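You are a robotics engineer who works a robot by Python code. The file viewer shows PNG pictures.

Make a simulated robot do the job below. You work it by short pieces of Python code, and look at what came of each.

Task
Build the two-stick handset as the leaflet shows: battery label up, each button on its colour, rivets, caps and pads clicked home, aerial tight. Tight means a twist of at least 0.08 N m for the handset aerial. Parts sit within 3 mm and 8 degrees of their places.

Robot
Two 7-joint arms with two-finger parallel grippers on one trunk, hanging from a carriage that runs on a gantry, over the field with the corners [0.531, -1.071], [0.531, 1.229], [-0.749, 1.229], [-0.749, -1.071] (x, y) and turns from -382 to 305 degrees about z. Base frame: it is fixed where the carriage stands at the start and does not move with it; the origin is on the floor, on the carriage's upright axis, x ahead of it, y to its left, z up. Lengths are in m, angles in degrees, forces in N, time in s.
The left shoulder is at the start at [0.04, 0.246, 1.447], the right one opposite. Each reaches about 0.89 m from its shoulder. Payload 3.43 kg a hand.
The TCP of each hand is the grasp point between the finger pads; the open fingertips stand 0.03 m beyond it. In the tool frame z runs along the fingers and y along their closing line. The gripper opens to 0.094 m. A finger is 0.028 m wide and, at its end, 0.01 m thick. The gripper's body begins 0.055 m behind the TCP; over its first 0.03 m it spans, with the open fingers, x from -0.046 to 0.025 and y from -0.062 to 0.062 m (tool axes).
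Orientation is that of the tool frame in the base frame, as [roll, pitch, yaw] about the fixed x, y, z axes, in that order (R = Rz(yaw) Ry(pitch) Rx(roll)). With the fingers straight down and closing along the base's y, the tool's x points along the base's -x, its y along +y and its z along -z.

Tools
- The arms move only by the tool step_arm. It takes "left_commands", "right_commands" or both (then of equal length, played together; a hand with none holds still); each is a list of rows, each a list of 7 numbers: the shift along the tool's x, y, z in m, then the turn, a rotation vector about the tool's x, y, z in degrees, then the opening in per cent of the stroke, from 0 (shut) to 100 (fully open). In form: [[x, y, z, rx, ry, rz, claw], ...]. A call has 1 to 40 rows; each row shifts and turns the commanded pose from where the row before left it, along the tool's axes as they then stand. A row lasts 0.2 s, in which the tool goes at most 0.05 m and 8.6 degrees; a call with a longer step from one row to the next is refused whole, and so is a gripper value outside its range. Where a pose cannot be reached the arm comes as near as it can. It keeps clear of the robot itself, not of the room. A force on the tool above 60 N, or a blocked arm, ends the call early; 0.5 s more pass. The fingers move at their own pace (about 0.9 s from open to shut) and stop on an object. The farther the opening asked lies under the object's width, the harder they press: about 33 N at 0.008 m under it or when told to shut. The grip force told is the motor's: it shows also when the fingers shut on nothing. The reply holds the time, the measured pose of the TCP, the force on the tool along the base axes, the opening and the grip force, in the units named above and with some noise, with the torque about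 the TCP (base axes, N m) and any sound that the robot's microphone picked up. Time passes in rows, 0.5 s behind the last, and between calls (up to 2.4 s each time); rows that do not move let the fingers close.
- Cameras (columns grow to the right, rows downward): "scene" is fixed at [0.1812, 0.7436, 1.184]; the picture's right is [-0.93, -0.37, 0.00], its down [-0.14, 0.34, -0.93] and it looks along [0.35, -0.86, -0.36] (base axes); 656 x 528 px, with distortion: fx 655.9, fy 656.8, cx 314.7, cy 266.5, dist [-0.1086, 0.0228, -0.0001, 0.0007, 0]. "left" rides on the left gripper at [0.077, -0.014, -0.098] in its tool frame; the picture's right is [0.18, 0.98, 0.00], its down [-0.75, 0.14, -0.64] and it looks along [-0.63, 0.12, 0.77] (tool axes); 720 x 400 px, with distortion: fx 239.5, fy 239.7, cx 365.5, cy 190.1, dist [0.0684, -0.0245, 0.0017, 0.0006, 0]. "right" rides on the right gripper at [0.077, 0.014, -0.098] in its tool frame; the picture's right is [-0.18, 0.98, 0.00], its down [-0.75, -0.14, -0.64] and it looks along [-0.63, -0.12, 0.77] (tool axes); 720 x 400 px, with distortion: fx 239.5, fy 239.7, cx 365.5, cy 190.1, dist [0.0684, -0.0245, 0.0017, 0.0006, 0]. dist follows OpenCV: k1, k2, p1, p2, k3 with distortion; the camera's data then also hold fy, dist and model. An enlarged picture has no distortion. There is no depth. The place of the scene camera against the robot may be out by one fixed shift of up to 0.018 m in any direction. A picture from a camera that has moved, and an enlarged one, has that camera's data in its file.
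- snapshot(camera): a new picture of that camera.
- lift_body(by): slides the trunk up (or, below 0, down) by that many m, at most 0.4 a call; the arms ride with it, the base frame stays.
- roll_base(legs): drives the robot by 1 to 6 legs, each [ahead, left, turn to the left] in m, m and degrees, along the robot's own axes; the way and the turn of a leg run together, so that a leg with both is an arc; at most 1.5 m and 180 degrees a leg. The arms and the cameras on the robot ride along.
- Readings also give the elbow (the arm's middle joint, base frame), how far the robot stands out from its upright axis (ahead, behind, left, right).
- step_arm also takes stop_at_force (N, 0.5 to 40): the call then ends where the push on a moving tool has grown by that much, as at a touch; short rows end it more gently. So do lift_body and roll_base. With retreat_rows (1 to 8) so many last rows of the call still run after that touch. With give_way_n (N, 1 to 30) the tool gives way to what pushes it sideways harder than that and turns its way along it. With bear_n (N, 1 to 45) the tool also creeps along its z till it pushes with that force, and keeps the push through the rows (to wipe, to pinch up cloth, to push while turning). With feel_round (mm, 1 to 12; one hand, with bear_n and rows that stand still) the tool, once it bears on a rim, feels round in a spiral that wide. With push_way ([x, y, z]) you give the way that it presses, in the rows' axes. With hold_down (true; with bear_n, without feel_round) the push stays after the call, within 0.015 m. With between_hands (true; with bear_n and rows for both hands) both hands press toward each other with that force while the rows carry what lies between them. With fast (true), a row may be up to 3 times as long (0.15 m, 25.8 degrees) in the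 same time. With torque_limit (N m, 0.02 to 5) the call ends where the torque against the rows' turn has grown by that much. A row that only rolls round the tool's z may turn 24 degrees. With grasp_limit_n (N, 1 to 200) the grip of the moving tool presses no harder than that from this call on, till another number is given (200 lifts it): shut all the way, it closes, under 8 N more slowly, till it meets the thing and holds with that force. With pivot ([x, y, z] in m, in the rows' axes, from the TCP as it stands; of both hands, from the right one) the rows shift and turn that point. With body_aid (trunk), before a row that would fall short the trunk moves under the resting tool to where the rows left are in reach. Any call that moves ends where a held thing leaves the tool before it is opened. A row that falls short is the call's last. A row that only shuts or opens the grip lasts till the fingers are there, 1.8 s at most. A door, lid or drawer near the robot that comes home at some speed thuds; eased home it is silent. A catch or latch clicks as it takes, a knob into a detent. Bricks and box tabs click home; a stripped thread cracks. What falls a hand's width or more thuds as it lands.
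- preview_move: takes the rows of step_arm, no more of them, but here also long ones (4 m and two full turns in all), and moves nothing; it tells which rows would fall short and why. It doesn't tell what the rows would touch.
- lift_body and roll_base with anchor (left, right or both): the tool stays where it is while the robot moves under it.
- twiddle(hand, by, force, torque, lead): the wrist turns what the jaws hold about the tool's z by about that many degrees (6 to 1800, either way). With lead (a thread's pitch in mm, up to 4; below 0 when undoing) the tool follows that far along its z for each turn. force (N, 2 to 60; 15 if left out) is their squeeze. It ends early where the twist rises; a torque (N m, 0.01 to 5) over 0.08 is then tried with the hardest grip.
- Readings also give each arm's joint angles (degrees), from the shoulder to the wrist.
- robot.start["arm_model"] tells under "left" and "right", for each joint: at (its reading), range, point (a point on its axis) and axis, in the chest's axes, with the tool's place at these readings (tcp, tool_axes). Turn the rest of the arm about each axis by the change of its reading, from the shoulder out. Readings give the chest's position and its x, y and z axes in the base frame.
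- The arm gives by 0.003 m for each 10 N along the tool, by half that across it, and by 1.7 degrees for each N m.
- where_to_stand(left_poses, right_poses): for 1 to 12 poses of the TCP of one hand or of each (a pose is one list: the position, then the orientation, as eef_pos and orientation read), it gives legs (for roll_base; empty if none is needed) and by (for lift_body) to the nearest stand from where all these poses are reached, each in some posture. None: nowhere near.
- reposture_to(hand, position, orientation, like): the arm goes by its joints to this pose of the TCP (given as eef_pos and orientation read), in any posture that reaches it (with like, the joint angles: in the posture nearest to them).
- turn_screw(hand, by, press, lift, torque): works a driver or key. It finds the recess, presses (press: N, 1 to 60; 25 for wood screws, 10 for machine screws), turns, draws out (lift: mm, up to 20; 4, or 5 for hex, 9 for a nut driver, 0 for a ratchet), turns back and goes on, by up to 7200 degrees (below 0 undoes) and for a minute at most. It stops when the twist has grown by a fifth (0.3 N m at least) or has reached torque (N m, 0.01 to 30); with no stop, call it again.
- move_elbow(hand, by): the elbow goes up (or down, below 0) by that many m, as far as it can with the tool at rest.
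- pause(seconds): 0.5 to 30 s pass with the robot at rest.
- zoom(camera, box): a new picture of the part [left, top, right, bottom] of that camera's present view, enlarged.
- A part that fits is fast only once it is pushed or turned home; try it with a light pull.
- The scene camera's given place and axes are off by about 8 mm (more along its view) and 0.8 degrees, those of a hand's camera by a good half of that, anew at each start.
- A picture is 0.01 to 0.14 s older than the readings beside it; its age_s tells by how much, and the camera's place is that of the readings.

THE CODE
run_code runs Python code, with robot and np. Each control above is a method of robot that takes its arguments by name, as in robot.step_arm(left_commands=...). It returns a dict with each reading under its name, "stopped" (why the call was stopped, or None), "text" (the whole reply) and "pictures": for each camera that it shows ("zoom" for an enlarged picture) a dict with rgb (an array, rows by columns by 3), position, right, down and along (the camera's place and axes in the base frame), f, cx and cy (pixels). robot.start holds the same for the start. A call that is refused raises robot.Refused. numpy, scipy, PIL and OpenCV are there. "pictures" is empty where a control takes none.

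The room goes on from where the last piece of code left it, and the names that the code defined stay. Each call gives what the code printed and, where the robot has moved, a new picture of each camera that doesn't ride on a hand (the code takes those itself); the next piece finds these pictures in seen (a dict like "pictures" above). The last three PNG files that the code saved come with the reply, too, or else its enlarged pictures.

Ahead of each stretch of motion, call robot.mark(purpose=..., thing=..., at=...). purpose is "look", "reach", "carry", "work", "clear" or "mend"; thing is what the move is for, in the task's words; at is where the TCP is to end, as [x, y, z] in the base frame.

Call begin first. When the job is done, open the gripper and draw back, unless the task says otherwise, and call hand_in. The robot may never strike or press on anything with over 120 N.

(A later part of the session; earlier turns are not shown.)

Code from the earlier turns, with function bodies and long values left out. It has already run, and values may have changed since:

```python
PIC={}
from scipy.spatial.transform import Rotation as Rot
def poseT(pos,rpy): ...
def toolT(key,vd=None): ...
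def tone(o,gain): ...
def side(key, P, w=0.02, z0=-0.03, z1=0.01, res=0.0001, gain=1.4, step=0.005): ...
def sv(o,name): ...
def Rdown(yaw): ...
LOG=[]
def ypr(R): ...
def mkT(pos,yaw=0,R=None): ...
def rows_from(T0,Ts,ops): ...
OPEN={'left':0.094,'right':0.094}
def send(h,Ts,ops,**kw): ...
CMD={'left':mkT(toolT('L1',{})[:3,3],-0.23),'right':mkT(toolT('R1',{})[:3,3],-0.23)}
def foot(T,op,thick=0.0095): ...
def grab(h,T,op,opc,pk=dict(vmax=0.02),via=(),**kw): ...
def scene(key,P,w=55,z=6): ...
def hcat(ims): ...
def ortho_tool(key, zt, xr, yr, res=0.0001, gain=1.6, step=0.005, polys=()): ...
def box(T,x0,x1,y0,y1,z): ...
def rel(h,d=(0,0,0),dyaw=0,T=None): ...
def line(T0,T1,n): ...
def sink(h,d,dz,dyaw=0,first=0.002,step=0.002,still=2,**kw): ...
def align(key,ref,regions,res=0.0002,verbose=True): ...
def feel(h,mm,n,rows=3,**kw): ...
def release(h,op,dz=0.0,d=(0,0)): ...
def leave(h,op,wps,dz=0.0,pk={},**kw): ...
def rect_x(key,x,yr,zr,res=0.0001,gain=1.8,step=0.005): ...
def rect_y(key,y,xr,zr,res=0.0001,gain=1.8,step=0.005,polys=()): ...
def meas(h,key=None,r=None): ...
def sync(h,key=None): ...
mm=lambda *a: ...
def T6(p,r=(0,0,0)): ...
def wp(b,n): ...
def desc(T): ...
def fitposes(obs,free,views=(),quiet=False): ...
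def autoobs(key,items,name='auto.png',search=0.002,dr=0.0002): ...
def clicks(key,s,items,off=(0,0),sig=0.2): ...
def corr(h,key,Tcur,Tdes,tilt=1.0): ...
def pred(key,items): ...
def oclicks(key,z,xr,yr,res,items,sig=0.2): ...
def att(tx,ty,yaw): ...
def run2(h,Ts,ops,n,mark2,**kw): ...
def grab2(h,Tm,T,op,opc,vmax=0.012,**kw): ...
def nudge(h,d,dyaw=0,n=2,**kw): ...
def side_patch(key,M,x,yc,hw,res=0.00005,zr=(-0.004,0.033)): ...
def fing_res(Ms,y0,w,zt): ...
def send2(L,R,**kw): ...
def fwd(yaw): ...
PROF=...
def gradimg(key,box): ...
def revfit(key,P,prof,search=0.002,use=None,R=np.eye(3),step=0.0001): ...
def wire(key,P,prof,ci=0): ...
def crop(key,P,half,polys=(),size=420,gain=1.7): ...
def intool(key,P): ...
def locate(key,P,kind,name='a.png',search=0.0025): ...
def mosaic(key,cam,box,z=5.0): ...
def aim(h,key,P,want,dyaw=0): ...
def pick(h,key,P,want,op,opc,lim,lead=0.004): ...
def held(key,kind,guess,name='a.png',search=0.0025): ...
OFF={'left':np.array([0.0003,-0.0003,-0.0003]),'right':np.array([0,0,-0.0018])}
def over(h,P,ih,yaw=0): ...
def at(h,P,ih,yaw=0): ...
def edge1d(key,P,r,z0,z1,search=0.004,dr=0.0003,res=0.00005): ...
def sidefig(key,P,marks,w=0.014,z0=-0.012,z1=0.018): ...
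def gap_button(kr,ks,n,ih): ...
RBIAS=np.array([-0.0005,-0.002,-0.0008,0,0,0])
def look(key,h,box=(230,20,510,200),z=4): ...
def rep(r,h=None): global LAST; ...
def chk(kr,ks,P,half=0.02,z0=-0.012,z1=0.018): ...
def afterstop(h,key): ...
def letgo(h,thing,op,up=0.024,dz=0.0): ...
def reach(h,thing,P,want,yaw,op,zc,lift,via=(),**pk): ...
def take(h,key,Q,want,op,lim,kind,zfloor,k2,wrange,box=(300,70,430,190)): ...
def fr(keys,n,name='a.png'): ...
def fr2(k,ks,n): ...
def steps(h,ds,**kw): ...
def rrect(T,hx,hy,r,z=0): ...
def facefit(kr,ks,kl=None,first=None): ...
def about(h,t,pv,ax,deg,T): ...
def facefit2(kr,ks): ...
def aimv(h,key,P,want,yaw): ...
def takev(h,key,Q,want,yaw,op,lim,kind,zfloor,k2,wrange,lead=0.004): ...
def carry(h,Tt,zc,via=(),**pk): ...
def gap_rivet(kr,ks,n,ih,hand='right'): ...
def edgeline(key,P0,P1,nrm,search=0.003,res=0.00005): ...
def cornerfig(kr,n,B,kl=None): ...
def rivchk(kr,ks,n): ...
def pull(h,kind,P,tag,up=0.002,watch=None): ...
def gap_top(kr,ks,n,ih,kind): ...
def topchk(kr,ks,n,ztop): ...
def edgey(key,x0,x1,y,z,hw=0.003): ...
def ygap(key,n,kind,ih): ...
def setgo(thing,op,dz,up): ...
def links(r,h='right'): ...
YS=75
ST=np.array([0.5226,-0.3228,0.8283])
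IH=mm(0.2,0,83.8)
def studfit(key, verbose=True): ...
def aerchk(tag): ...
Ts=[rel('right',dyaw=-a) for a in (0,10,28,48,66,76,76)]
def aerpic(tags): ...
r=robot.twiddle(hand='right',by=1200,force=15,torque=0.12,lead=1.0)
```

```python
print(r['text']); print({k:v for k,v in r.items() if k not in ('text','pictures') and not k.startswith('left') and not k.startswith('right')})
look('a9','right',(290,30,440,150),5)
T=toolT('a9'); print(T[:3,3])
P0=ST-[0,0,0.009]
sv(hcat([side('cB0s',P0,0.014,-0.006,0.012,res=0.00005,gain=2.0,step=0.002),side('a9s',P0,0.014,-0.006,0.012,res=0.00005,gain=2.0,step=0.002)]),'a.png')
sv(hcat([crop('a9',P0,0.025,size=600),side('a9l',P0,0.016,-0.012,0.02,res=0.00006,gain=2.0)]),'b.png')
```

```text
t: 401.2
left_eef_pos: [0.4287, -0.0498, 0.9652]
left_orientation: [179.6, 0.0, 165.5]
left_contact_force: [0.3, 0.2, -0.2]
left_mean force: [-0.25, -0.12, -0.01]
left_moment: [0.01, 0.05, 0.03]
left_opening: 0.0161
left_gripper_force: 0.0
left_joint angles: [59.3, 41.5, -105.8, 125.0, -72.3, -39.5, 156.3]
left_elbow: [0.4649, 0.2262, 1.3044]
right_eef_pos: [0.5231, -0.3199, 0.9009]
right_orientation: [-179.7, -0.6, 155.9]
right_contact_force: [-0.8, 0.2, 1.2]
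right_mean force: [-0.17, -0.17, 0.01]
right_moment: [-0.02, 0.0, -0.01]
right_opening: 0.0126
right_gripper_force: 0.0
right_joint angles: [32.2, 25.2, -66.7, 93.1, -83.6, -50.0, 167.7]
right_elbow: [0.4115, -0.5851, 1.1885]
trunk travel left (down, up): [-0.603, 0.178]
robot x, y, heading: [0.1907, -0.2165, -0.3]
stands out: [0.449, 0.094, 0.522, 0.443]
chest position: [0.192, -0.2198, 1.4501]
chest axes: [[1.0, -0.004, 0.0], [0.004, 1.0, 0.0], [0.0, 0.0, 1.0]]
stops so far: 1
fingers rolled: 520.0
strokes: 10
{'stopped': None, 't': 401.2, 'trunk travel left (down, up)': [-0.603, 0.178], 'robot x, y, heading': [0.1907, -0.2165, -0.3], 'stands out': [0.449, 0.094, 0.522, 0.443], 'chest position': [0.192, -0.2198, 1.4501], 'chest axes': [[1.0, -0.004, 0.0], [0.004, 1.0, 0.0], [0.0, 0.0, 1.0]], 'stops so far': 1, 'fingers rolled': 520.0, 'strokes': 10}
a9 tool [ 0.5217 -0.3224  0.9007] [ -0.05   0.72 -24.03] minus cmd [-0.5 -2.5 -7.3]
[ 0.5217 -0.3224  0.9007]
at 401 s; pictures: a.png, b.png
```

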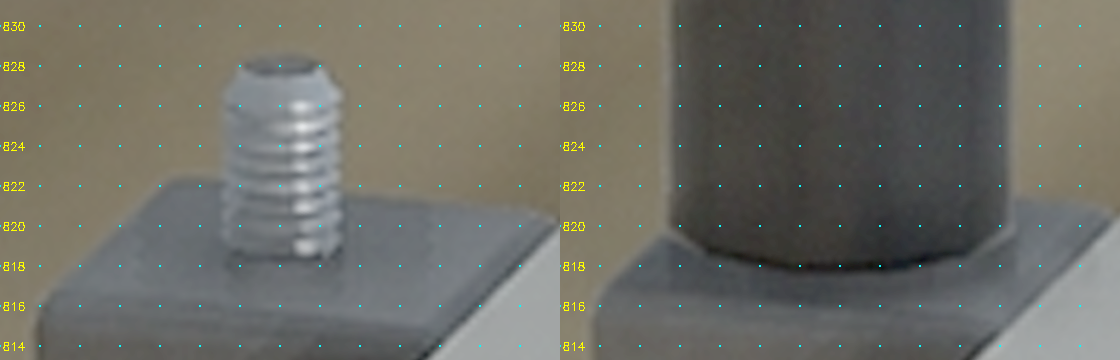

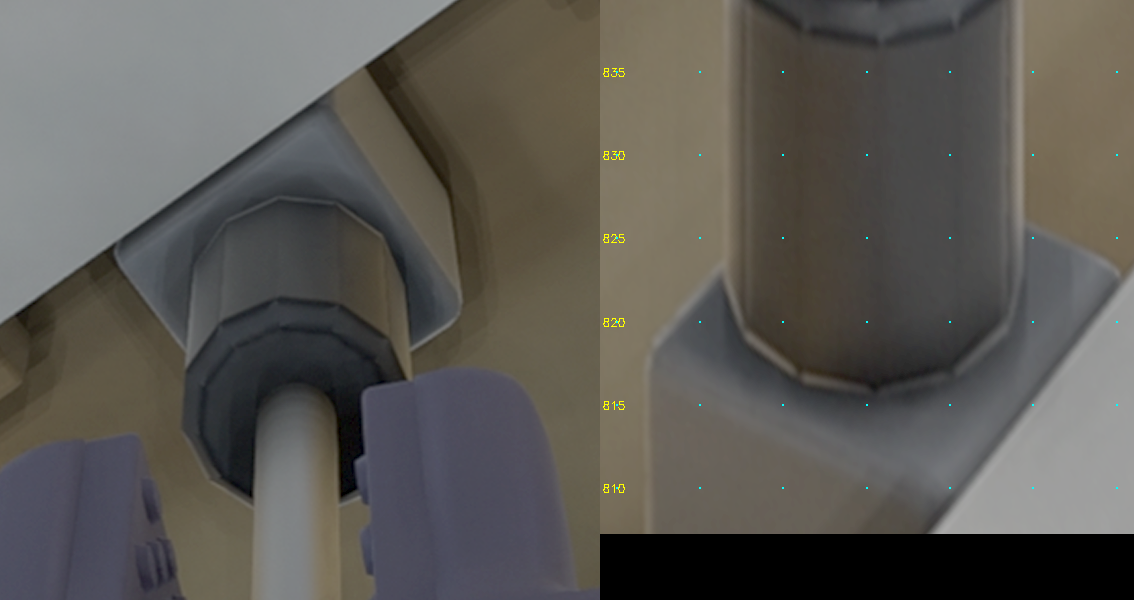

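```python
Bq=revfit('a9',np.array([0.5218,-0.3224,0.8204]),PROF['aerial'],0.003); print(Bq,intool('a9',Bq)*1e3, intool('a9',Bq+[0,0,0.062])*1e3)
Tm=poseT(np.array(LAST['right_eef_pos']),LAST['right_orientation']); print(ypr(Tm[:3,:3]))
CMD['right']=mkT(0.5*(toolT('a9')[:3,3]+meas('right')[:3,3]+RBIAS[:3])-OFF['right'],-24.1); OPEN['right']=0.0126; print(CMD['right'][:3,3])
sv(hcat([crop('a9',Bq+[0,0,0.01],0.02,wire('a9',Bq,PROF['aerial']),size=500),tone(PIC['a9']['rgb'],1.5)]),'a.png')
for back in (60,120,240):
    n=back//20; Ts=[rel('right',dyaw=20*(i+1)) for i in range(n)]
    print(back,robot.preview_move(right_commands=rows_from(CMD['right'],Ts,[0.0126]*n))['text'])
M=np.array([r_['right_moment'] for r_ in LOG if 'right_moment' in r_ and r_['right_gripper_force']<1]); print(M.mean(0),M.std(0),len(M))
print([robot.snapshot(camera='scene').get('right_moment') for i in range(3)])
```

```text
[ 0.5223 -0.3229  0.8204] [-1.6411  0.3024 80.3223] [-0.9522 -0.0683 18.3273]
[ -0.0289   0.6702 -24.0983]
[ 0.5213 -0.3202  0.9011]
60 every row is in reach
120 every row is in reach
240 every row is in reach
[-0.0015 -0.0019 -0.001 ] [0.0245 0.0197 0.0218] 73
[None, None, None]
at 401 s; pictures: scene, a.png
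```

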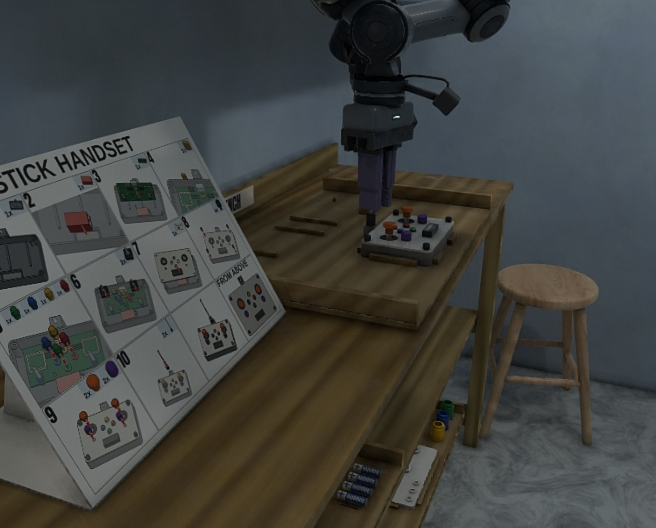

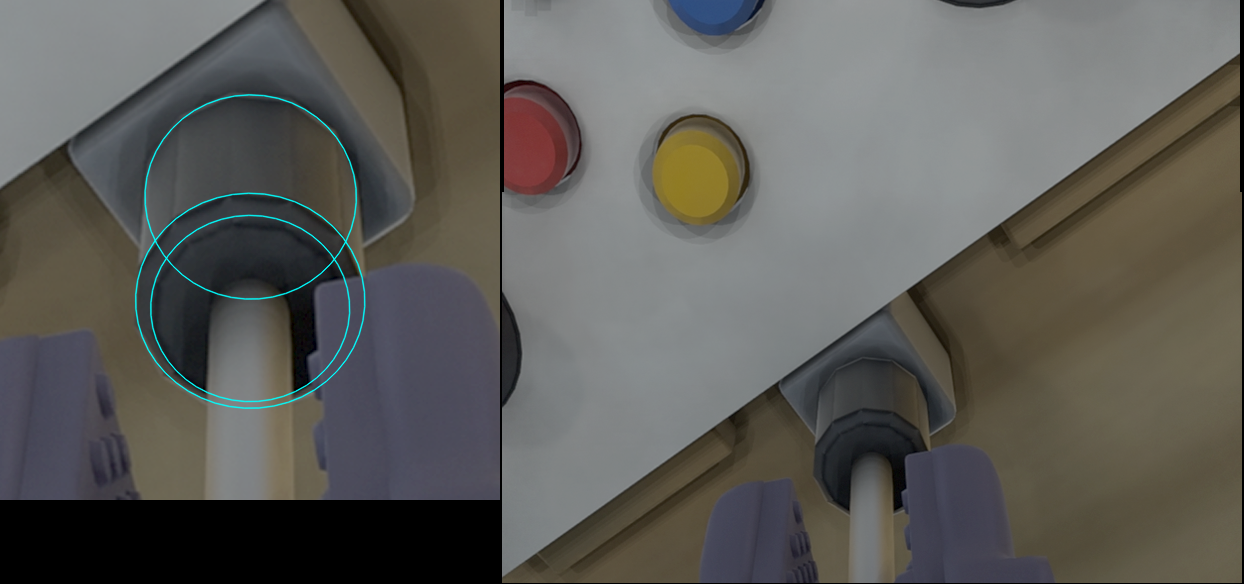

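```python
robot.mark(purpose='work',thing='aerial',at=[0.5221,-0.3222,0.9030])
sh=Rdown(-24)@np.array([-0.0006,0,0])+[0,0,0.002]
Ts=[rel('right',sh*a/90,dyaw=a) for a in (12,34,56,78,90,90)]
r=send('right',Ts,[0.0126]*5+[0.0],grasp_limit_n=200)
aerpic(['a9','b0']); print(r['right_joint angles'])
T0_=CMD['right'].copy()
Ts=[rel('right',dyaw=-6*(i+1)) for i in range(14)]
r=send('right',Ts,[0.0]*len(Ts),torque_limit=0.10); print(r['stopped']); print(r['right_joint angles'])
aerpic(['a9','b0','b1'])
```

```text
t 403.3 stopped: 
  right [0.5236, -0.3218, 0.9028] [179.9, -0.4, -113.7] F [-0.3, 0.0, -0.2] M [-0.03, -0.02, 0.05] open 0.0054 grip 33.0
  extra {'stops so far': 1}
  rows 6 cmd [ 0.5219 -0.3204  0.9031] [-0.   0.  65.9]
b0l tool [ 0.4282 -0.0527  0.9661] [  0.14  -0.   -14.48] minus cmd [-1.8 -2.7  1.1]
[54.0, 26.5, -97.5, 96.6, -68.9, -34.3, 89.2]
t 406.5 stopped: 
  right [0.5246, -0.3219, 0.9025] [-179.9, -0.5, 162.2] F [-0.2, -1.0, 0.6] M [0.05, -0.22, 0.02] open 0.0054 grip 33.2
  extra {'stops so far': 1}
  rows 14 cmd [ 0.5219 -0.3204  0.9031] [ -0.    0.  -18.1]
None
[43.6, 27.4, -82.9, 95.0, -75.7, -41.0, 167.2]
b1l tool [ 0.4281 -0.0526  0.9661] [  0.14  -0.   -14.48] minus cmd [-1.9 -2.6  1.1]
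at 407 s; pictures: scene, a.png
```

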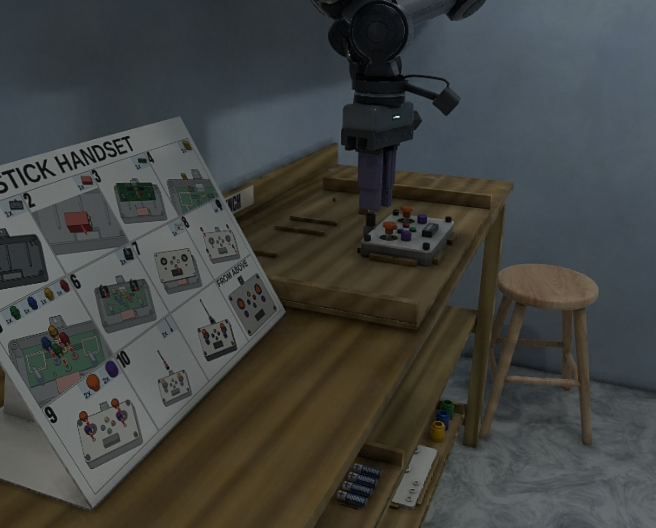

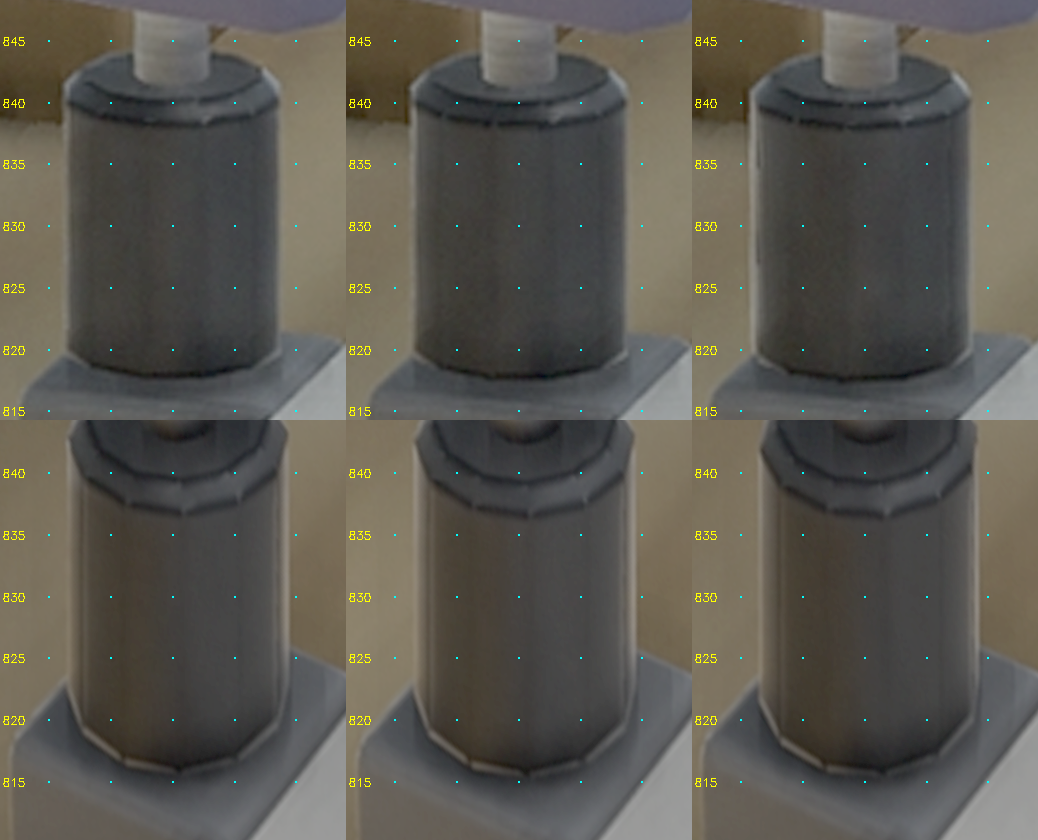

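```python
def stroke(back,fast,slow_step=6,lim=0.10,lead=0.001):
    n=int(np.ceil(back/23.5)); Ts=[CMD['right'].copy()]+[rel('right',dyaw=back*(i+1)/n) for i in range(n)]; Ts+=[Ts[-1]]
    ops=[0.0135]*(n+1)+[0.0]
    pv=robot.preview_move(right_commands=rows_from(CMD['right'],Ts,ops))['text']; print(pv); assert 'every row is in reach' in pv
    r=send('right',Ts,ops); print(r['right_joint angles'],r['right_elbow'])
    a=list(np.linspace(0,fast,int(np.ceil(fast/20))+1)[1:]) if fast else []
    a+=list(np.arange(fast+slow_step,back+0.01,slow_step))
    Ts=[rel('right',[0,0,-lead*x/360],dyaw=-x) for x in a]
    r=send('right',Ts,[0.0]*len(Ts),torque_limit=lim); print(r['stopped']); print(r['right_joint angles'],r['right_elbow'])
    return r
r=stroke(300,216,7)
aerpic(['b0','b1','b2'])
```

```text
every row is in reach
t 411.4 stopped: 
  right [0.5234, -0.3226, 0.9041] [-179.9, 0.3, 102.2] F [0.1, 0.5, 0.7] M [0.02, -0.2, 0.01] open 0.0054 grip 33.2
  extra {'stops so far': 1}
  rows 15 cmd [ 0.5219 -0.3204  0.9031] [ -0.    0.  -78.1]
[74.1, 18.4, -125.7, 99.7, -52.0, -21.2, -113.5] [0.5419, -0.5507, 1.3388]
t 415.5 stopped: stopped in row 15 (right hand): the torque grew by the amount asked; the commanded pose is
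  right [0.5239, -0.3224, 0.9023] [180.0, -0.3, -132.8] F [-0.2, 2.1, 0.4] M [-0.03, -0.01, -0.06] open 0.0055 grip 33.4
  extra {'stops so far': 1}
  rows 23 cmd [ 0.5219 -0.3204  0.9022] [ -0.    0.  -18.1]
stopped in row 15 (right hand): the torque grew by the amount asked; the commanded pose is now the measured one
[47.4, 27.4, -88.3, 95.9, -73.5, -38.7, 104.8] [0.4632, -0.5937, 1.2387]
b2l tool [ 0.4281 -0.0524  0.9661] [  0.14   0.   -14.47] minus cmd [-1.9 -2.4  1.1]
at 416 s; pictures: scene, a.png
```

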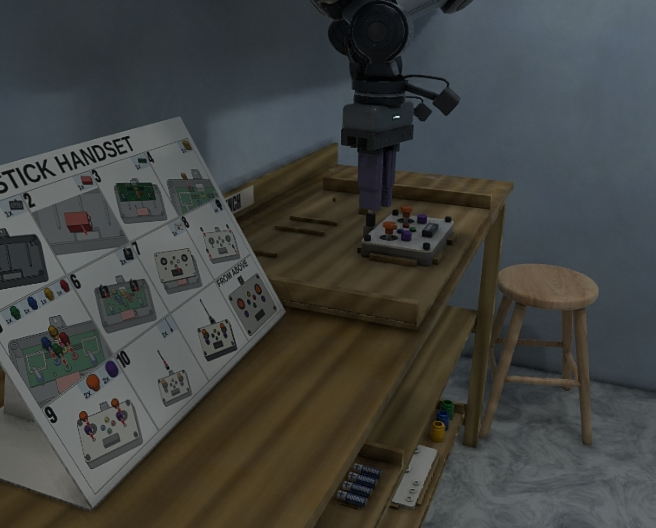

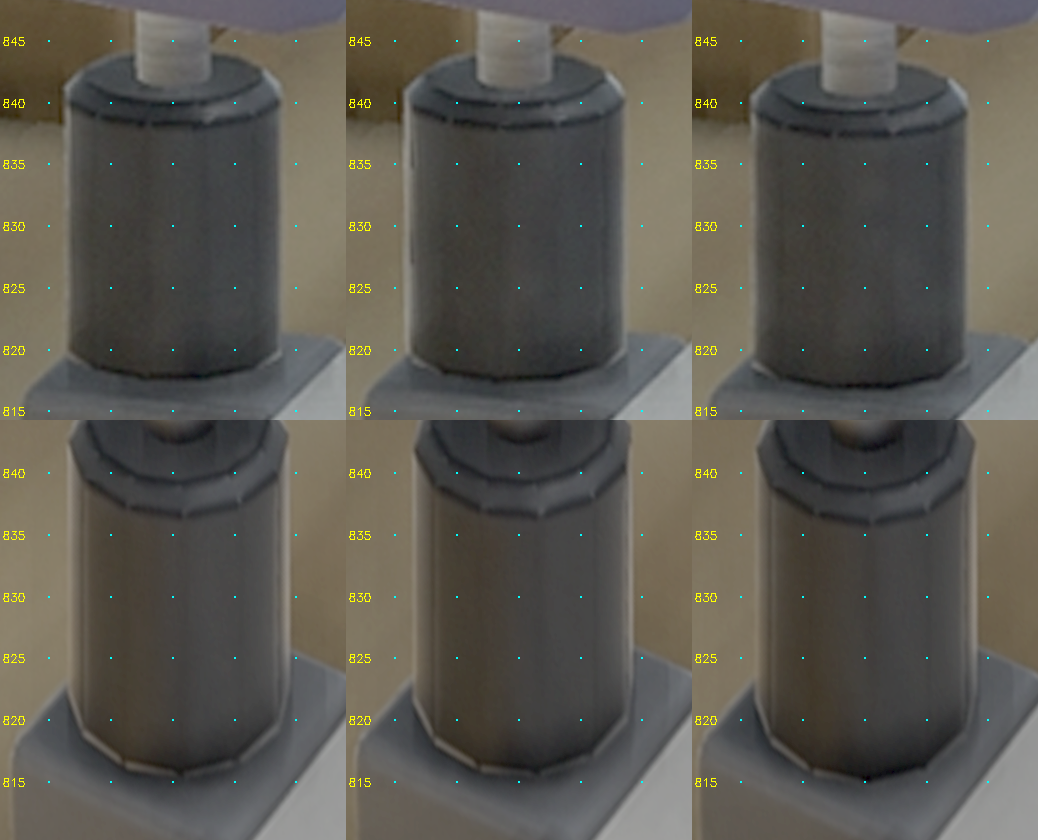

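```python
Tm=poseT(np.array(LAST['right_eef_pos']),LAST['right_orientation'])
CMD['right']=mkT(CMD['right'][:3,3],R=Tm[:3,:3]); print(ypr(Tm[:3,:3]))
def mz(n=4):
    out=[]
    for i in range(n):
        r=robot.pause(seconds=0.5); out.append(r['right_moment']); 
    print(np.array(out)[:,2],np.mean(out,0),r['right_orientation'],r['right_mean force'],r.get('heard')); return r
r=mz(4)
aerpic(['b1','b2','b3'])
```

```text
[-0.2201  0.2038 47.2004]
[-0.08 -0.08 -0.08 -0.07] [-0.0225  0.     -0.0775] [179.9, -0.4, -132.5] [0.18, 0.14, 0.07] None
b3l tool [ 0.4283 -0.0525  0.9661] [  0.14  -0.   -14.48] minus cmd [-1.7 -2.5  1.1]
at 418 s; pictures: scene, a.png
```

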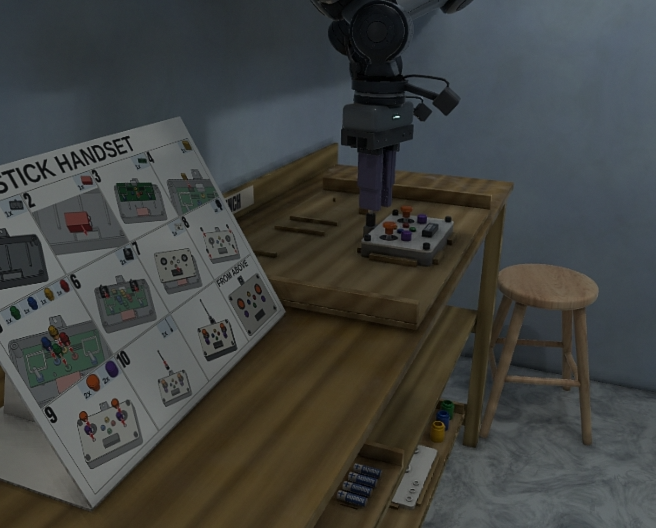

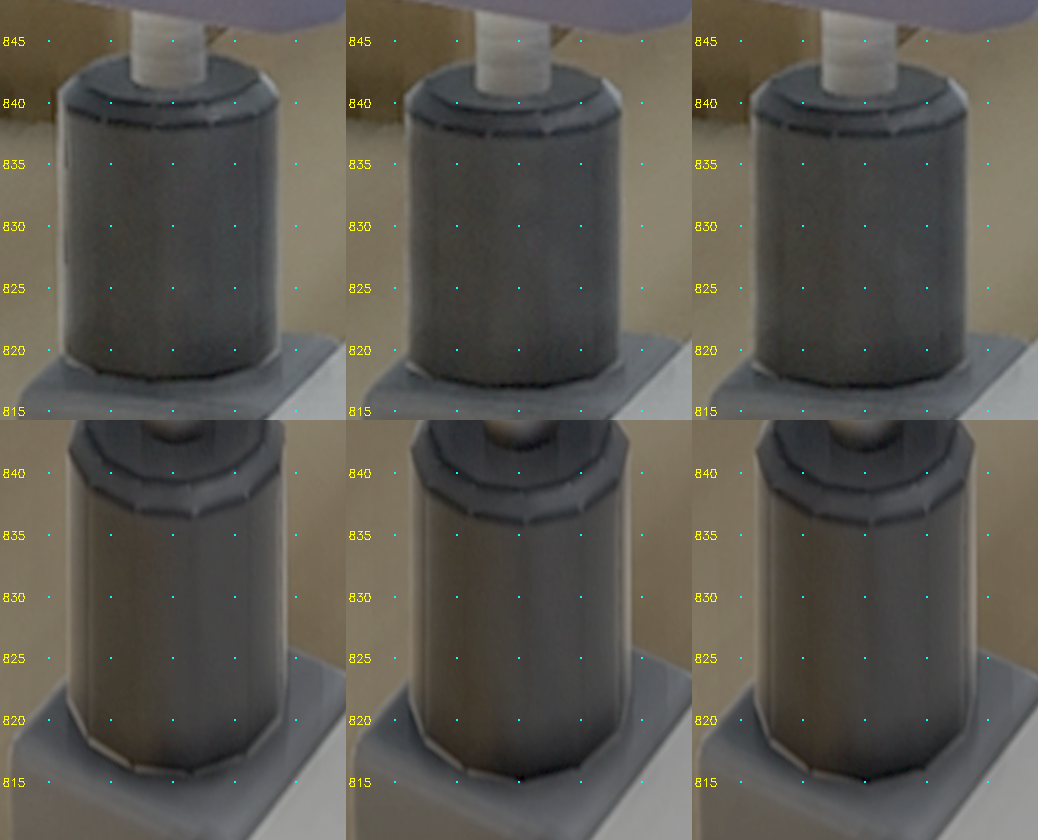

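```python
Ts=[rel('right',dyaw=-a) for a in (0.5,1.0,1.0,1.0,1.0)]
r=send('right',Ts,[0.0]*len(Ts)); r=mz(1)
```

```text
t 418.6 stopped: 
  right [0.5239, -0.3225, 0.9023] [180.0, -0.3, -133.4] F [0.31, 0.06, -0.02] M [0.01, -0.02, 0.11] open 0.0055 grip 32.9
  extra {'stops so far': 1}
  rows 5 cmd [ 0.5219 -0.3204  0.9022] [-0.22  0.21 46.2 ]
[0.1] [-0.01  0.02  0.1 ] [180.0, -0.3, -133.4] [-0.16, -0.09, -0.01] None
at 419 s; pictures: scene
```

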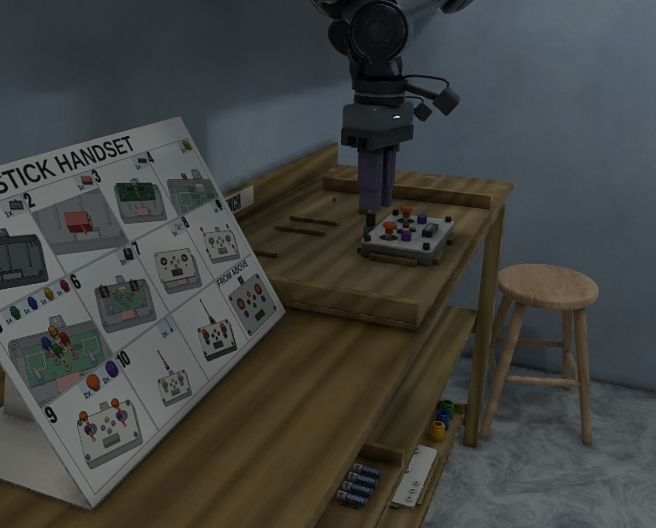

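```python
last=0.105; st=0.3
for i in range(6):
    Ts=[rel('right',dyaw=-st)]*5
    r=send('right',Ts,[0.0]*len(Ts)); m=r['right_moment'][2]
    if m>=0.125 or r.get('heard'): break
    st=0.3 if m-last>0.02 else min(st*3,3.0); last=m
r=mz(1)
aerpic(['b2','b3','b4'])
```

```text
t 420.2 stopped: 
  right [0.5236, -0.3221, 0.9023] [-180.0, -0.3, -133.7] F [0.2, -0.77, 0.18] M [-0.04, -0.06, 0.04] open 0.0055 grip 33.5
  extra {'stops so far': 1}
  rows 5 cmd [ 0.5219 -0.3204  0.9022] [-0.22  0.21 45.9 ]
t 421.3 stopped: 
  right [0.5237, -0.3221, 0.9023] [180.0, -0.3, -134.8] F [-0.2, -0.22, -0.04] M [0.02, -0.02, 0.11] open 0.0055 grip 32.8
  extra {'stops so far': 1}
  rows 5 cmd [ 0.5219 -0.3204  0.9022] [-0.21  0.21 45.  ]
t 422.4 stopped: 
  right [0.5237, -0.3222, 0.9023] [180.0, -0.3, -135.0] F [-0.05, 0.4, 0.11] M [-0.03, 0.02, 0.11] open 0.0055 grip 33.0
  extra {'stops so far': 1}
  rows 5 cmd [ 0.5219 -0.3204  0.9022] [-0.21  0.21 44.7 ]
t 423.5 stopped: 
  right [0.5237, -0.3222, 0.9023] [-180.0, -0.3, -135.8] F [0.14, 0.17, 0.04] M [0.02, 0.02, 0.07] open 0.0055 grip 33.2
  extra {'stops so far': 1}
  rows 5 cmd [ 0.5219 -0.3204  0.9022] [-0.21  0.22 43.8 ]
t 424.6 stopped: 
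  right [0.5237, -0.3222, 0.9023] [-180.0, -0.2, -138.7] F [0.07, -0.21, 0.49] M [0.02, 0.03, 0.1] open 0.0054 grip 33.2
  extra {'stops so far': 1}
  rows 5 cmd [ 0.5219 -0.3204  0.9022] [-0.2   0.23 41.1 ]
t 425.7 stopped: 
  right [0.5238, -0.3223, 0.9023] [179.9, -0.3, -139.0] F [-0.4, 1.56, -0.1] M [0.0, 0.02, 0.09] open 0.0054 grip 33.2
  extra {'stops so far': 1}
  rows 5 cmd [ 0.5219 -0.3204  0.9022] [-0.2   0.23 40.8 ]
[0.1] [0.01 0.05 0.1 ] [179.9, -0.3, -139.0] [-1.12, 1.53, 0.49] None
b4l tool [ 0.4281 -0.0521  0.9661] [  0.15   0.   -14.48] minus cmd [-1.9 -2.1  1.1]
at 426 s; pictures: scene, a.png
```

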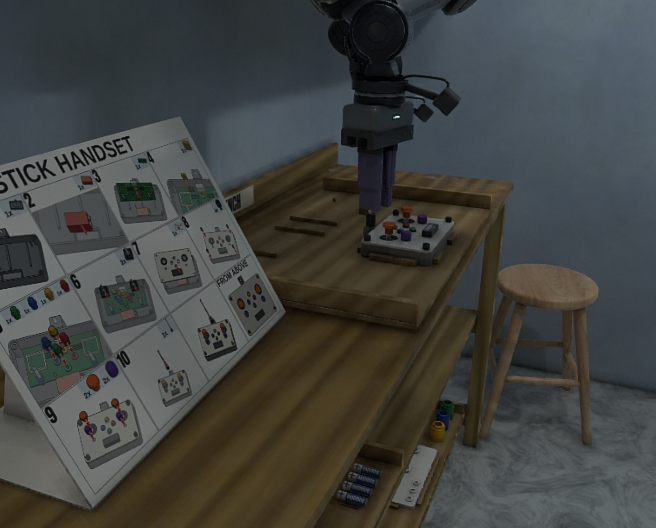

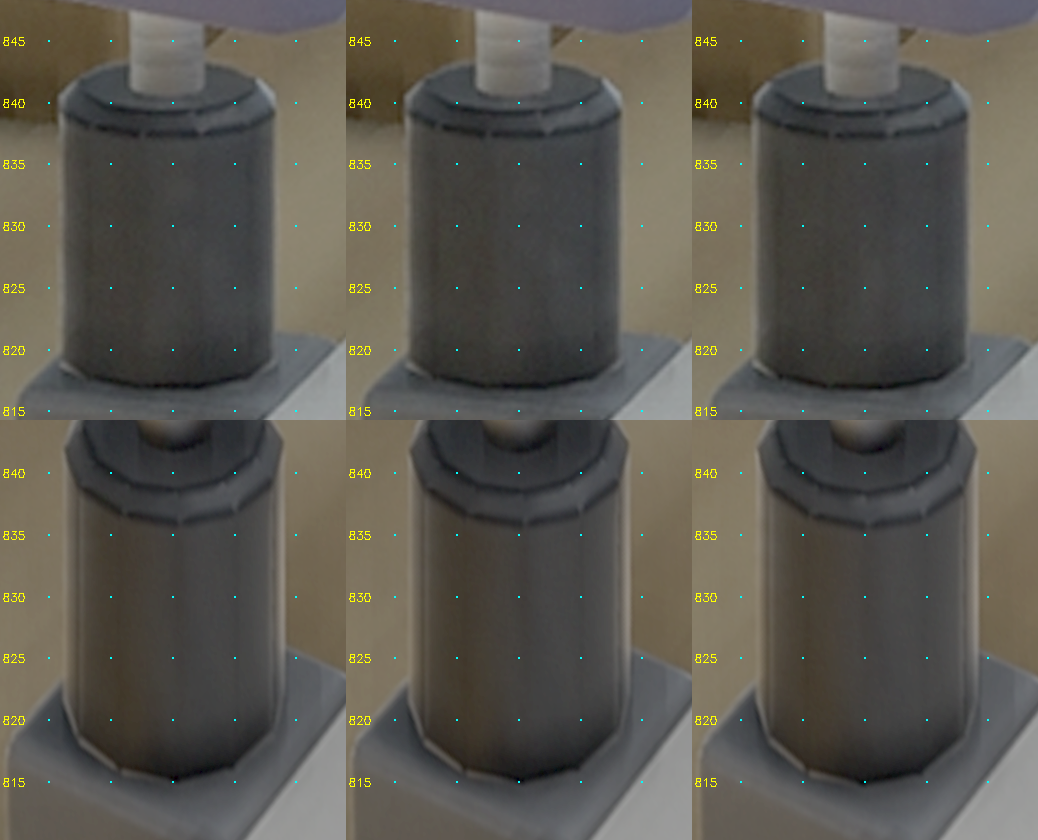

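```python
Ts=[rel('right',dyaw=-a) for a in (1.5,3.5,5.5,7.5,9,10,10,10,10)]
r=send('right',Ts,[0.0]*len(Ts)); r=mz(1)
aerpic(['b3','b4','b5'])
```

```text
t 428.1 stopped: 
  right [0.5237, -0.3223, 0.9023] [179.9, -0.4, -149.2] F [-0.2, -0.15, 0.49] M [-0.03, 0.02, 0.08] open 0.0053 grip 32.7
  extra {'stops so far': 1}
  rows 9 cmd [ 0.5219 -0.3204  0.9022] [-0.15  0.26 30.8 ]
[0.05] [-0.02 -0.01  0.05] [179.9, -0.4, -149.2] [-0.17, -0.36, 0.33] None
b5l tool [ 0.4282 -0.0526  0.9661] [  0.14  -0.   -14.48] minus cmd [-1.8 -2.6  1.1]
at 429 s; pictures: scene, a.png
```

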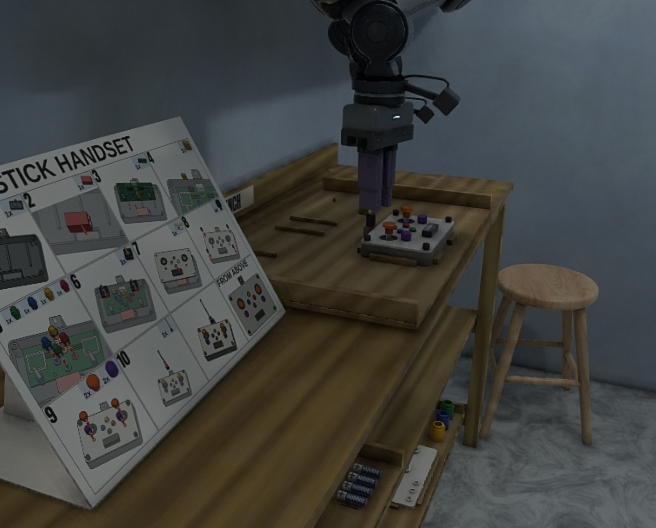

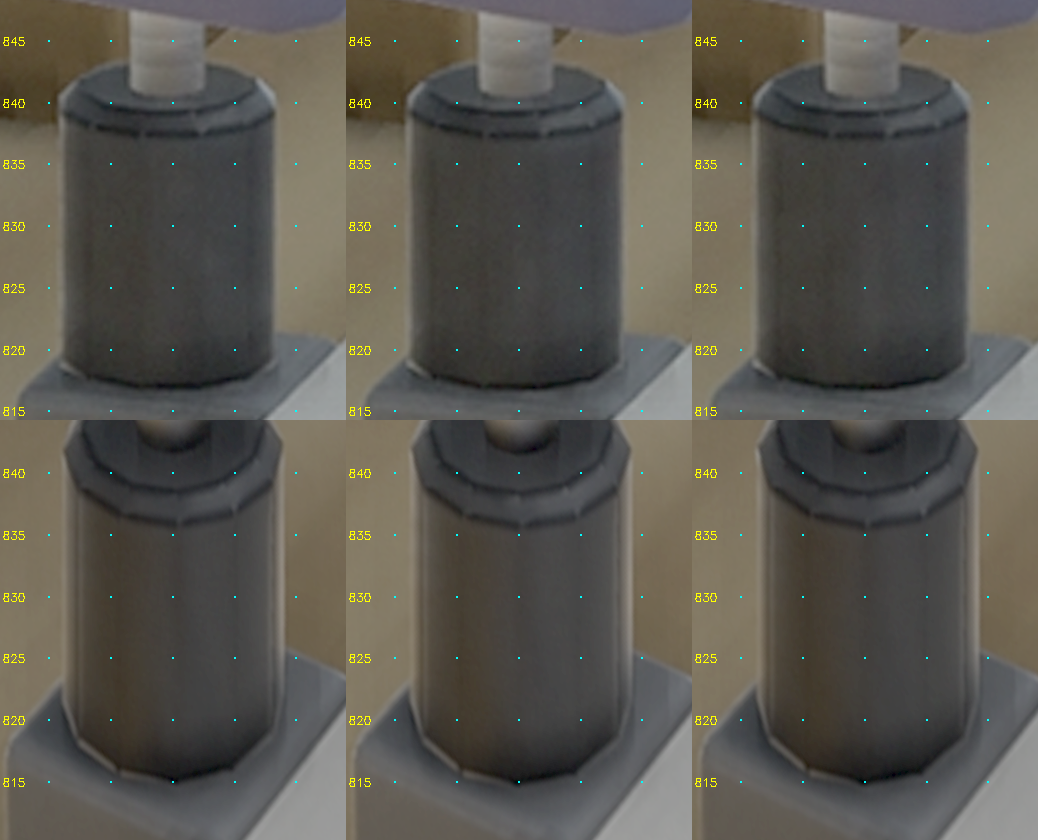

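```python
look('b5','right',(290,30,440,150),5)
Bq=revfit('b5',np.array([0.5222,-0.3225,0.8195]),PROF['aerial'],0.003); print('base',Bq,'in tool',intool('b5',Bq)*1e3)
T=toolT('b5'); D0=T[:3,3]-CMD['right'][:3,3]; print('true-cmd',D0*1e3)
AX=Bq[:2]-D0[:2]      # the aerial's axis in command coordinates
ZO=0.5*(T[2,3]+meas('right')[2,3]+RBIAS[2])-CMD['right'][2,3]; print(AX,ZO)
def Rlean(yaw,th): return Rot.from_euler('z',yaw,degrees=True).as_matrix()@Rot.from_euler('y',-th,degrees=True).as_matrix()@Rdown(0)
GT=np.array([0,0,0.020])
def lean(yaw,th,zg,d=(0,0)): R=Rlean(yaw,th); return mkT(np.array([AX[0]+d[0],AX[1]+d[1],zg-ZO])-R@GT,R=R)
YL=31
prof=[(0,0.8825),(3,0.8835),(9,0.884),(16,0.8835),(23,0.882),(30,0.879),(36,0.874),(40,0.866),(42,0.857),(42,0.850),(42,0.8465)]
Ts=[CMD['right'].copy()]+[lean(YL,th,z) for th,z in prof[1:]]
top=np.array([AX[0],AX[1],0.9497-ZO])
for T_ in Ts:
    q=T_[:3,:3].T@(top-T_[:3,3]); cam=T_[:3,:3]@np.array([0.090,0.014,-0.0865])+T_[:3,3]
    # gap of the rod to the body's box
    pts=np.array([T_[:3,:3].T@(top-[0,0,u]-T_[:3,3]) for u in np.linspace(0,0.06,31)]); gx=np.maximum(np.maximum(-0.046-pts[:,0],pts[:,0]-0.025),0); gz=np.maximum(pts[:,2]+0.055,0)
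    print(T_[:3,3],'top in tool',(q*1e3).round(1),'gap',round(np.hypot(gx,gz).min()*1e3,1),'camera',cam.round(3))
print(robot.preview_move(right_commands=rows_from(CMD['right'],Ts+[lean(YL,42,0.84)]+[lean(YL-a,42,0.84) for a in (7,14,21)],[0.028]*(len(Ts)+4)))['text'])
print(LAST['right_joint angles'],LAST['right_elbow'])
```

```text
b5 tool [ 0.5213 -0.3232  0.9026] [-0.07  0.36 30.79] minus cmd [-0.6 -2.8  0.4]
base [ 0.5215 -0.323   0.8195] in tool [-0.7938 -0.0938 83.1041]
true-cmd [-0.599  -2.8156  0.3728]
[ 0.5221 -0.3202] 0.00046905994815593655
[ 0.5219 -0.3204  0.9022] top in tool [ -0.    0.1 -47. ] gap 8.0 camera [ 0.438 -0.354  0.989]
[ 0.5212 -0.3207  0.903 ] top in tool [ -3.5   0.  -46.1] gap 8.9 camera [ 0.433 -0.357  0.985]
[ 0.5194 -0.3218  0.9033] top in tool [-10.3  -0.  -44.9] gap 10.1 camera [ 0.424 -0.363  0.975]
[ 0.5174 -0.323   0.9023] top in tool [-18.2  -0.  -43.6] gap 11.4 camera [ 0.416 -0.368  0.961]
[ 0.5154 -0.3242  0.8999] top in tool [-26.5   0.  -42.3] gap 12.7 camera [ 0.408 -0.372  0.944]
[ 0.5135 -0.3253  0.8959] top in tool [-35.4   0.  -41.2] gap 13.8 camera [ 0.402 -0.376  0.926]
[ 0.512  -0.3262  0.8897] top in tool [-44.5   0.  -41.2] gap 13.8 camera [ 0.399 -0.378  0.907]
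[ 0.5111 -0.3268  0.8809] top in tool [-53.8   0.  -44.1] gap 13.4 camera [ 0.397 -0.379  0.889]
[ 0.5106 -0.3271  0.8714] top in tool [-62.    0.  -48.9] gap 16.0 camera [ 0.396 -0.379  0.875]
[ 0.5106 -0.3271  0.8644] top in tool [-66.7   0.  -54.1] gap 16.0 camera [ 0.396 -0.379  0.868]
[ 0.5106 -0.3271  0.8609] top in tool [-69.1   0.  -56.7] gap 16.0 camera [ 0.396 -0.379  0.865]
every row is in reach
[48.1, 27.3, -89.2, 96.0, -73.1, -38.2, 121.4] [0.4673, -0.5945, 1.2433]
at 429 s; pictures: scene, 1260_zoom.png, 1261_zoom.png, 1262_zoom.png
```

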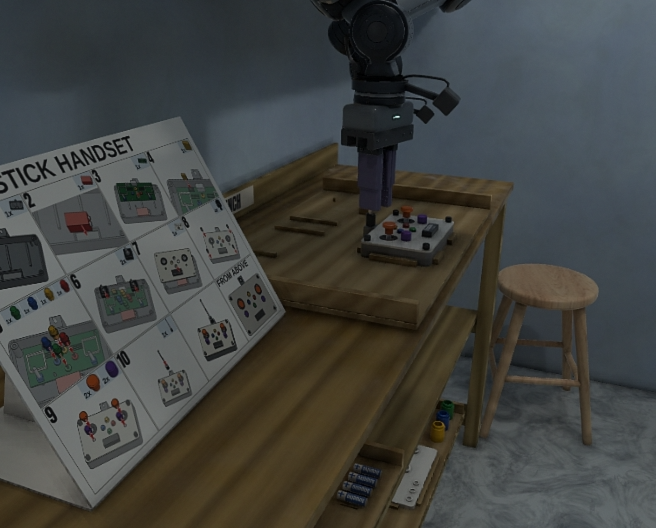

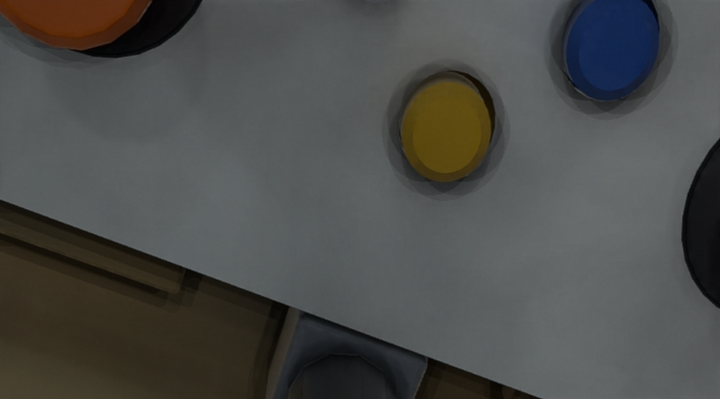

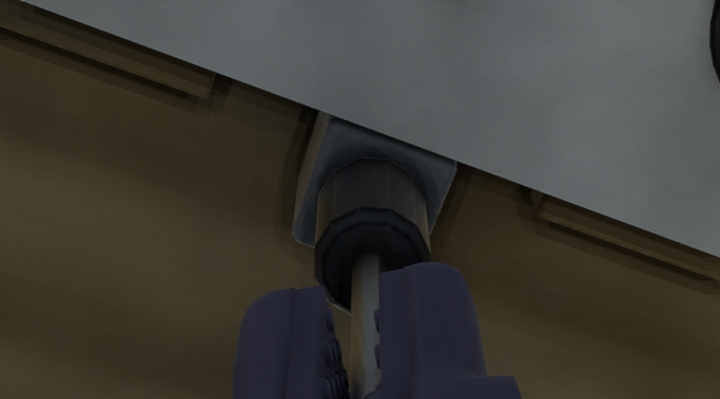

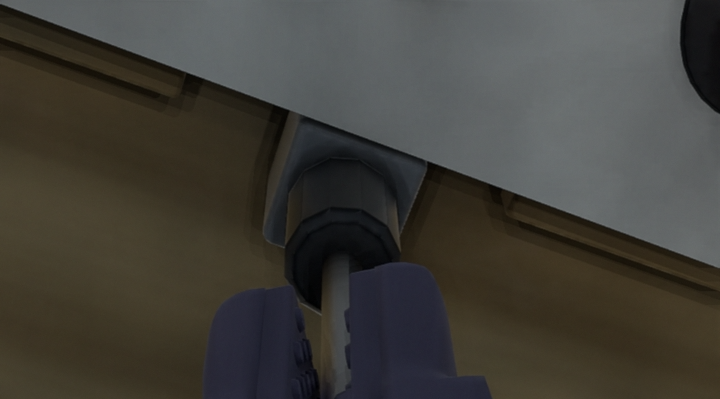

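```python
robot.mark(purpose='reach',thing='aerial',at=[round(float(v),4) for v in lean(YL,42,0.840)[:3,3]+D0])
r=send('right',Ts,[0.028]*len(Ts)); print(r['right_joint angles'],r['right_elbow'])
look('c0','right',(290,40,440,170),5); scene('c0s',ST+[0,0,0.005],w=55); look('c0l','left',(40,90,240,230),5)
Bq=revfit('c0',np.array([0.5217,-0.3228,0.8195]),PROF['aerial'],0.003); print('base',Bq,'grip point in tool',intool('c0',Bq+[0,0,0.0205])*1e3)
sv(hcat([crop('c0',Bq+[0,0,0.015],0.03,wire('c0',Bq,PROF['aerial']),size=560),side('c0s',ST,0.035,-0.02,0.04,res=0.00011,gain=1.9)]),'a.png')
sv(tone(PIC['c0l']['rgb'],1.5),'b.png')
```

```text
t 431.7 stopped: 
  right [0.5109, -0.3291, 0.8628] [179.9, 41.8, -148.9] F [-0.1, -0.4, 0.5] M [0.0, 0.01, -0.02] open 0.0287 grip 0.1
  extra {'stops so far': 1}
  rows 11 cmd [ 0.5106 -0.3271  0.8609] [ 24.88 -35.    38.96]
[38.1, 41.1, -117.5, 101.9, 30.7, -39.0, 59.4] [0.3846, -0.6674, 1.2264]
c0 tool [ 0.5111 -0.3294  0.8617] [ 24.85 -34.88  38.88] minus cmd [ 0.5 -2.3  0.8]
c0l tool [ 0.4282 -0.0526  0.9661] [  0.14  -0.   -14.49] minus cmd [-1.8 -2.6  1.1]
base [ 0.5239 -0.3213  0.8195] grip point in tool [ 3.2743  0.2889 26.2697]
at 432 s; pictures: scene, a.png, b.png
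```

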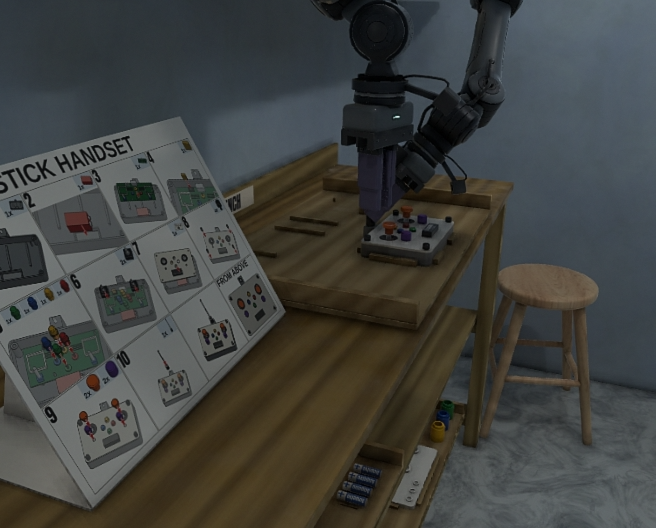

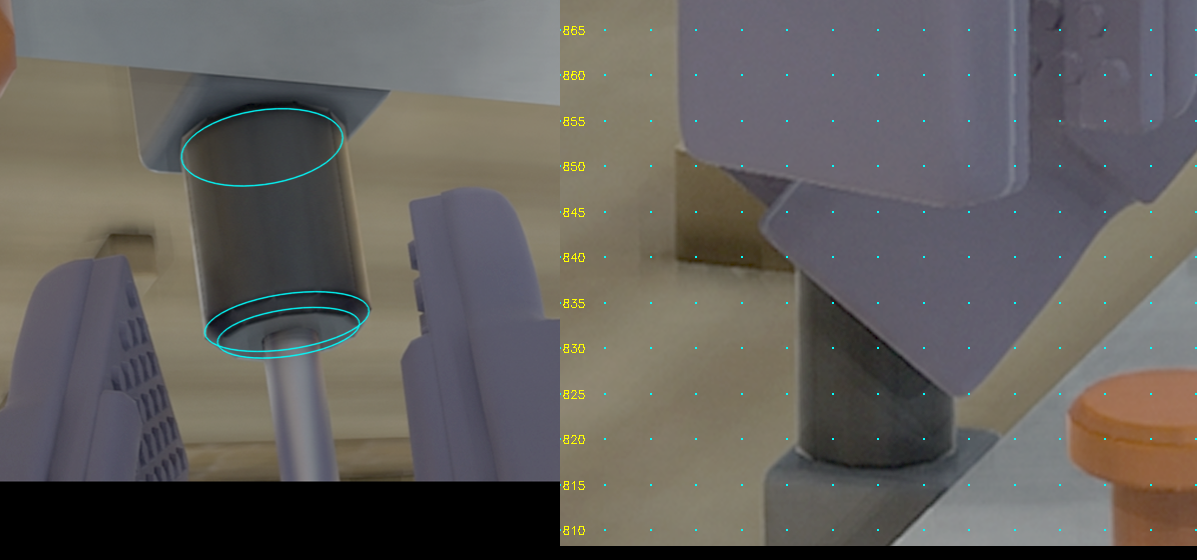

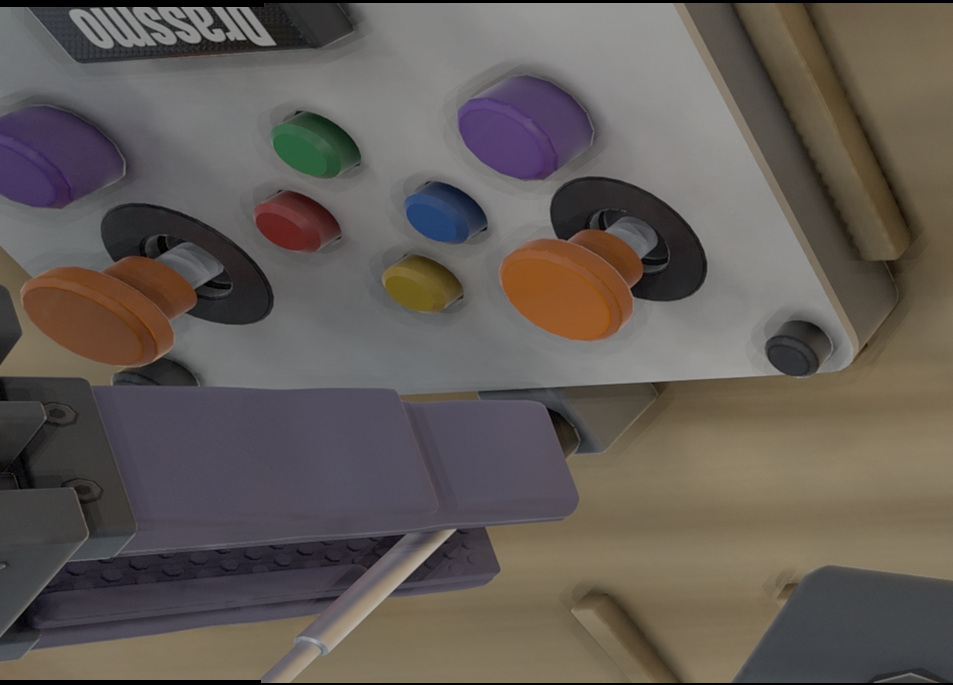

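```python
ZG=0.8393
Ts=[lean(YL,42,0.8435),lean(YL,42,0.841),lean(YL,42,ZG),lean(YL,42,ZG),lean(YL,42,ZG)]
r=send('right',Ts,[0.028]*4+[0.0])
def twist(n=2):
    out=[]
    for i in range(n):
        r=robot.pause(seconds=0.5); F=np.array(r['right_mean force']); a=CMD['right'][:3,3]-np.r_[AX,ZG]
        out.append(r['right_moment'][2]+np.cross(a,F)[2])
    print('twist about the aerial',np.round(out,3),'mean',round(float(np.mean(out)),3),'F',F,r['right_moment'],r['right_orientation'],r.get('heard')); return float(np.mean(out))
twist(1)
look('c1','right',(290,40,440,170),5)
robot.mark(purpose='work',thing='aerial',at=[round(float(v),4) for v in lean(YL-6,42,ZG)[:3,3]+D0])
YC=YL-1.5
Ts=[lean(YL-0.5,42,ZG),lean(YL-1.0,42,ZG),lean(YC,42,ZG),lean(YC,42,ZG),lean(YC,42,ZG)]
r=send('right',Ts,[0.0]*len(Ts)); twist(2)
look('c2','right',(290,40,440,170),5)
sv(hcat([crop(k,Bq+[0,0,0.01],0.02,size=560,gain=2.0) for k in ('c1','c2')]),'a.png')
```

```text
t 433.2 stopped: 
  right [0.5118, -0.3283, 0.8553] [179.9, 41.9, -149.1] F [-0.12, -0.14, -0.02] M [0.0, 0.01, -0.03] open 0.0168 grip 32.4
  extra {'stops so far': 1}
  rows 5 cmd [ 0.5106 -0.3271  0.8537] [ 24.88 -35.    38.96]
twist about the aerial [-0.002] mean -0.002 F [-0.21  0.06  0.03] [0.0, 0.01, 0.0] [179.9, 41.9, -149.1] None
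c1 tool [ 0.5098 -0.3294  0.856 ] [ 24.84 -34.82  38.87] minus cmd [-0.8 -2.4  2.3]
t 434.8 stopped: 
  right [0.5121, -0.3288, 0.8553] [179.8, 41.9, -150.2] F [0.27, 0.0, -0.32] M [-0.03, -0.02, 0.12] open 0.0168 grip 32.5
  extra {'stops so far': 1}
  rows 5 cmd [ 0.5105 -0.3268  0.8537] [ 23.91 -35.62  37.28]
twist about the aerial [0.108 0.086] mean 0.097 F [ 0.23  0.47 -0.12] [0.0, -0.02, 0.09] [179.8, 41.9, -150.2] None
c2 tool [ 0.5114 -0.3295  0.8552] [ 24.13 -35.33  37.57] minus cmd [ 1.  -2.8  1.5]
at 436 s; pictures: scene, a.png
```

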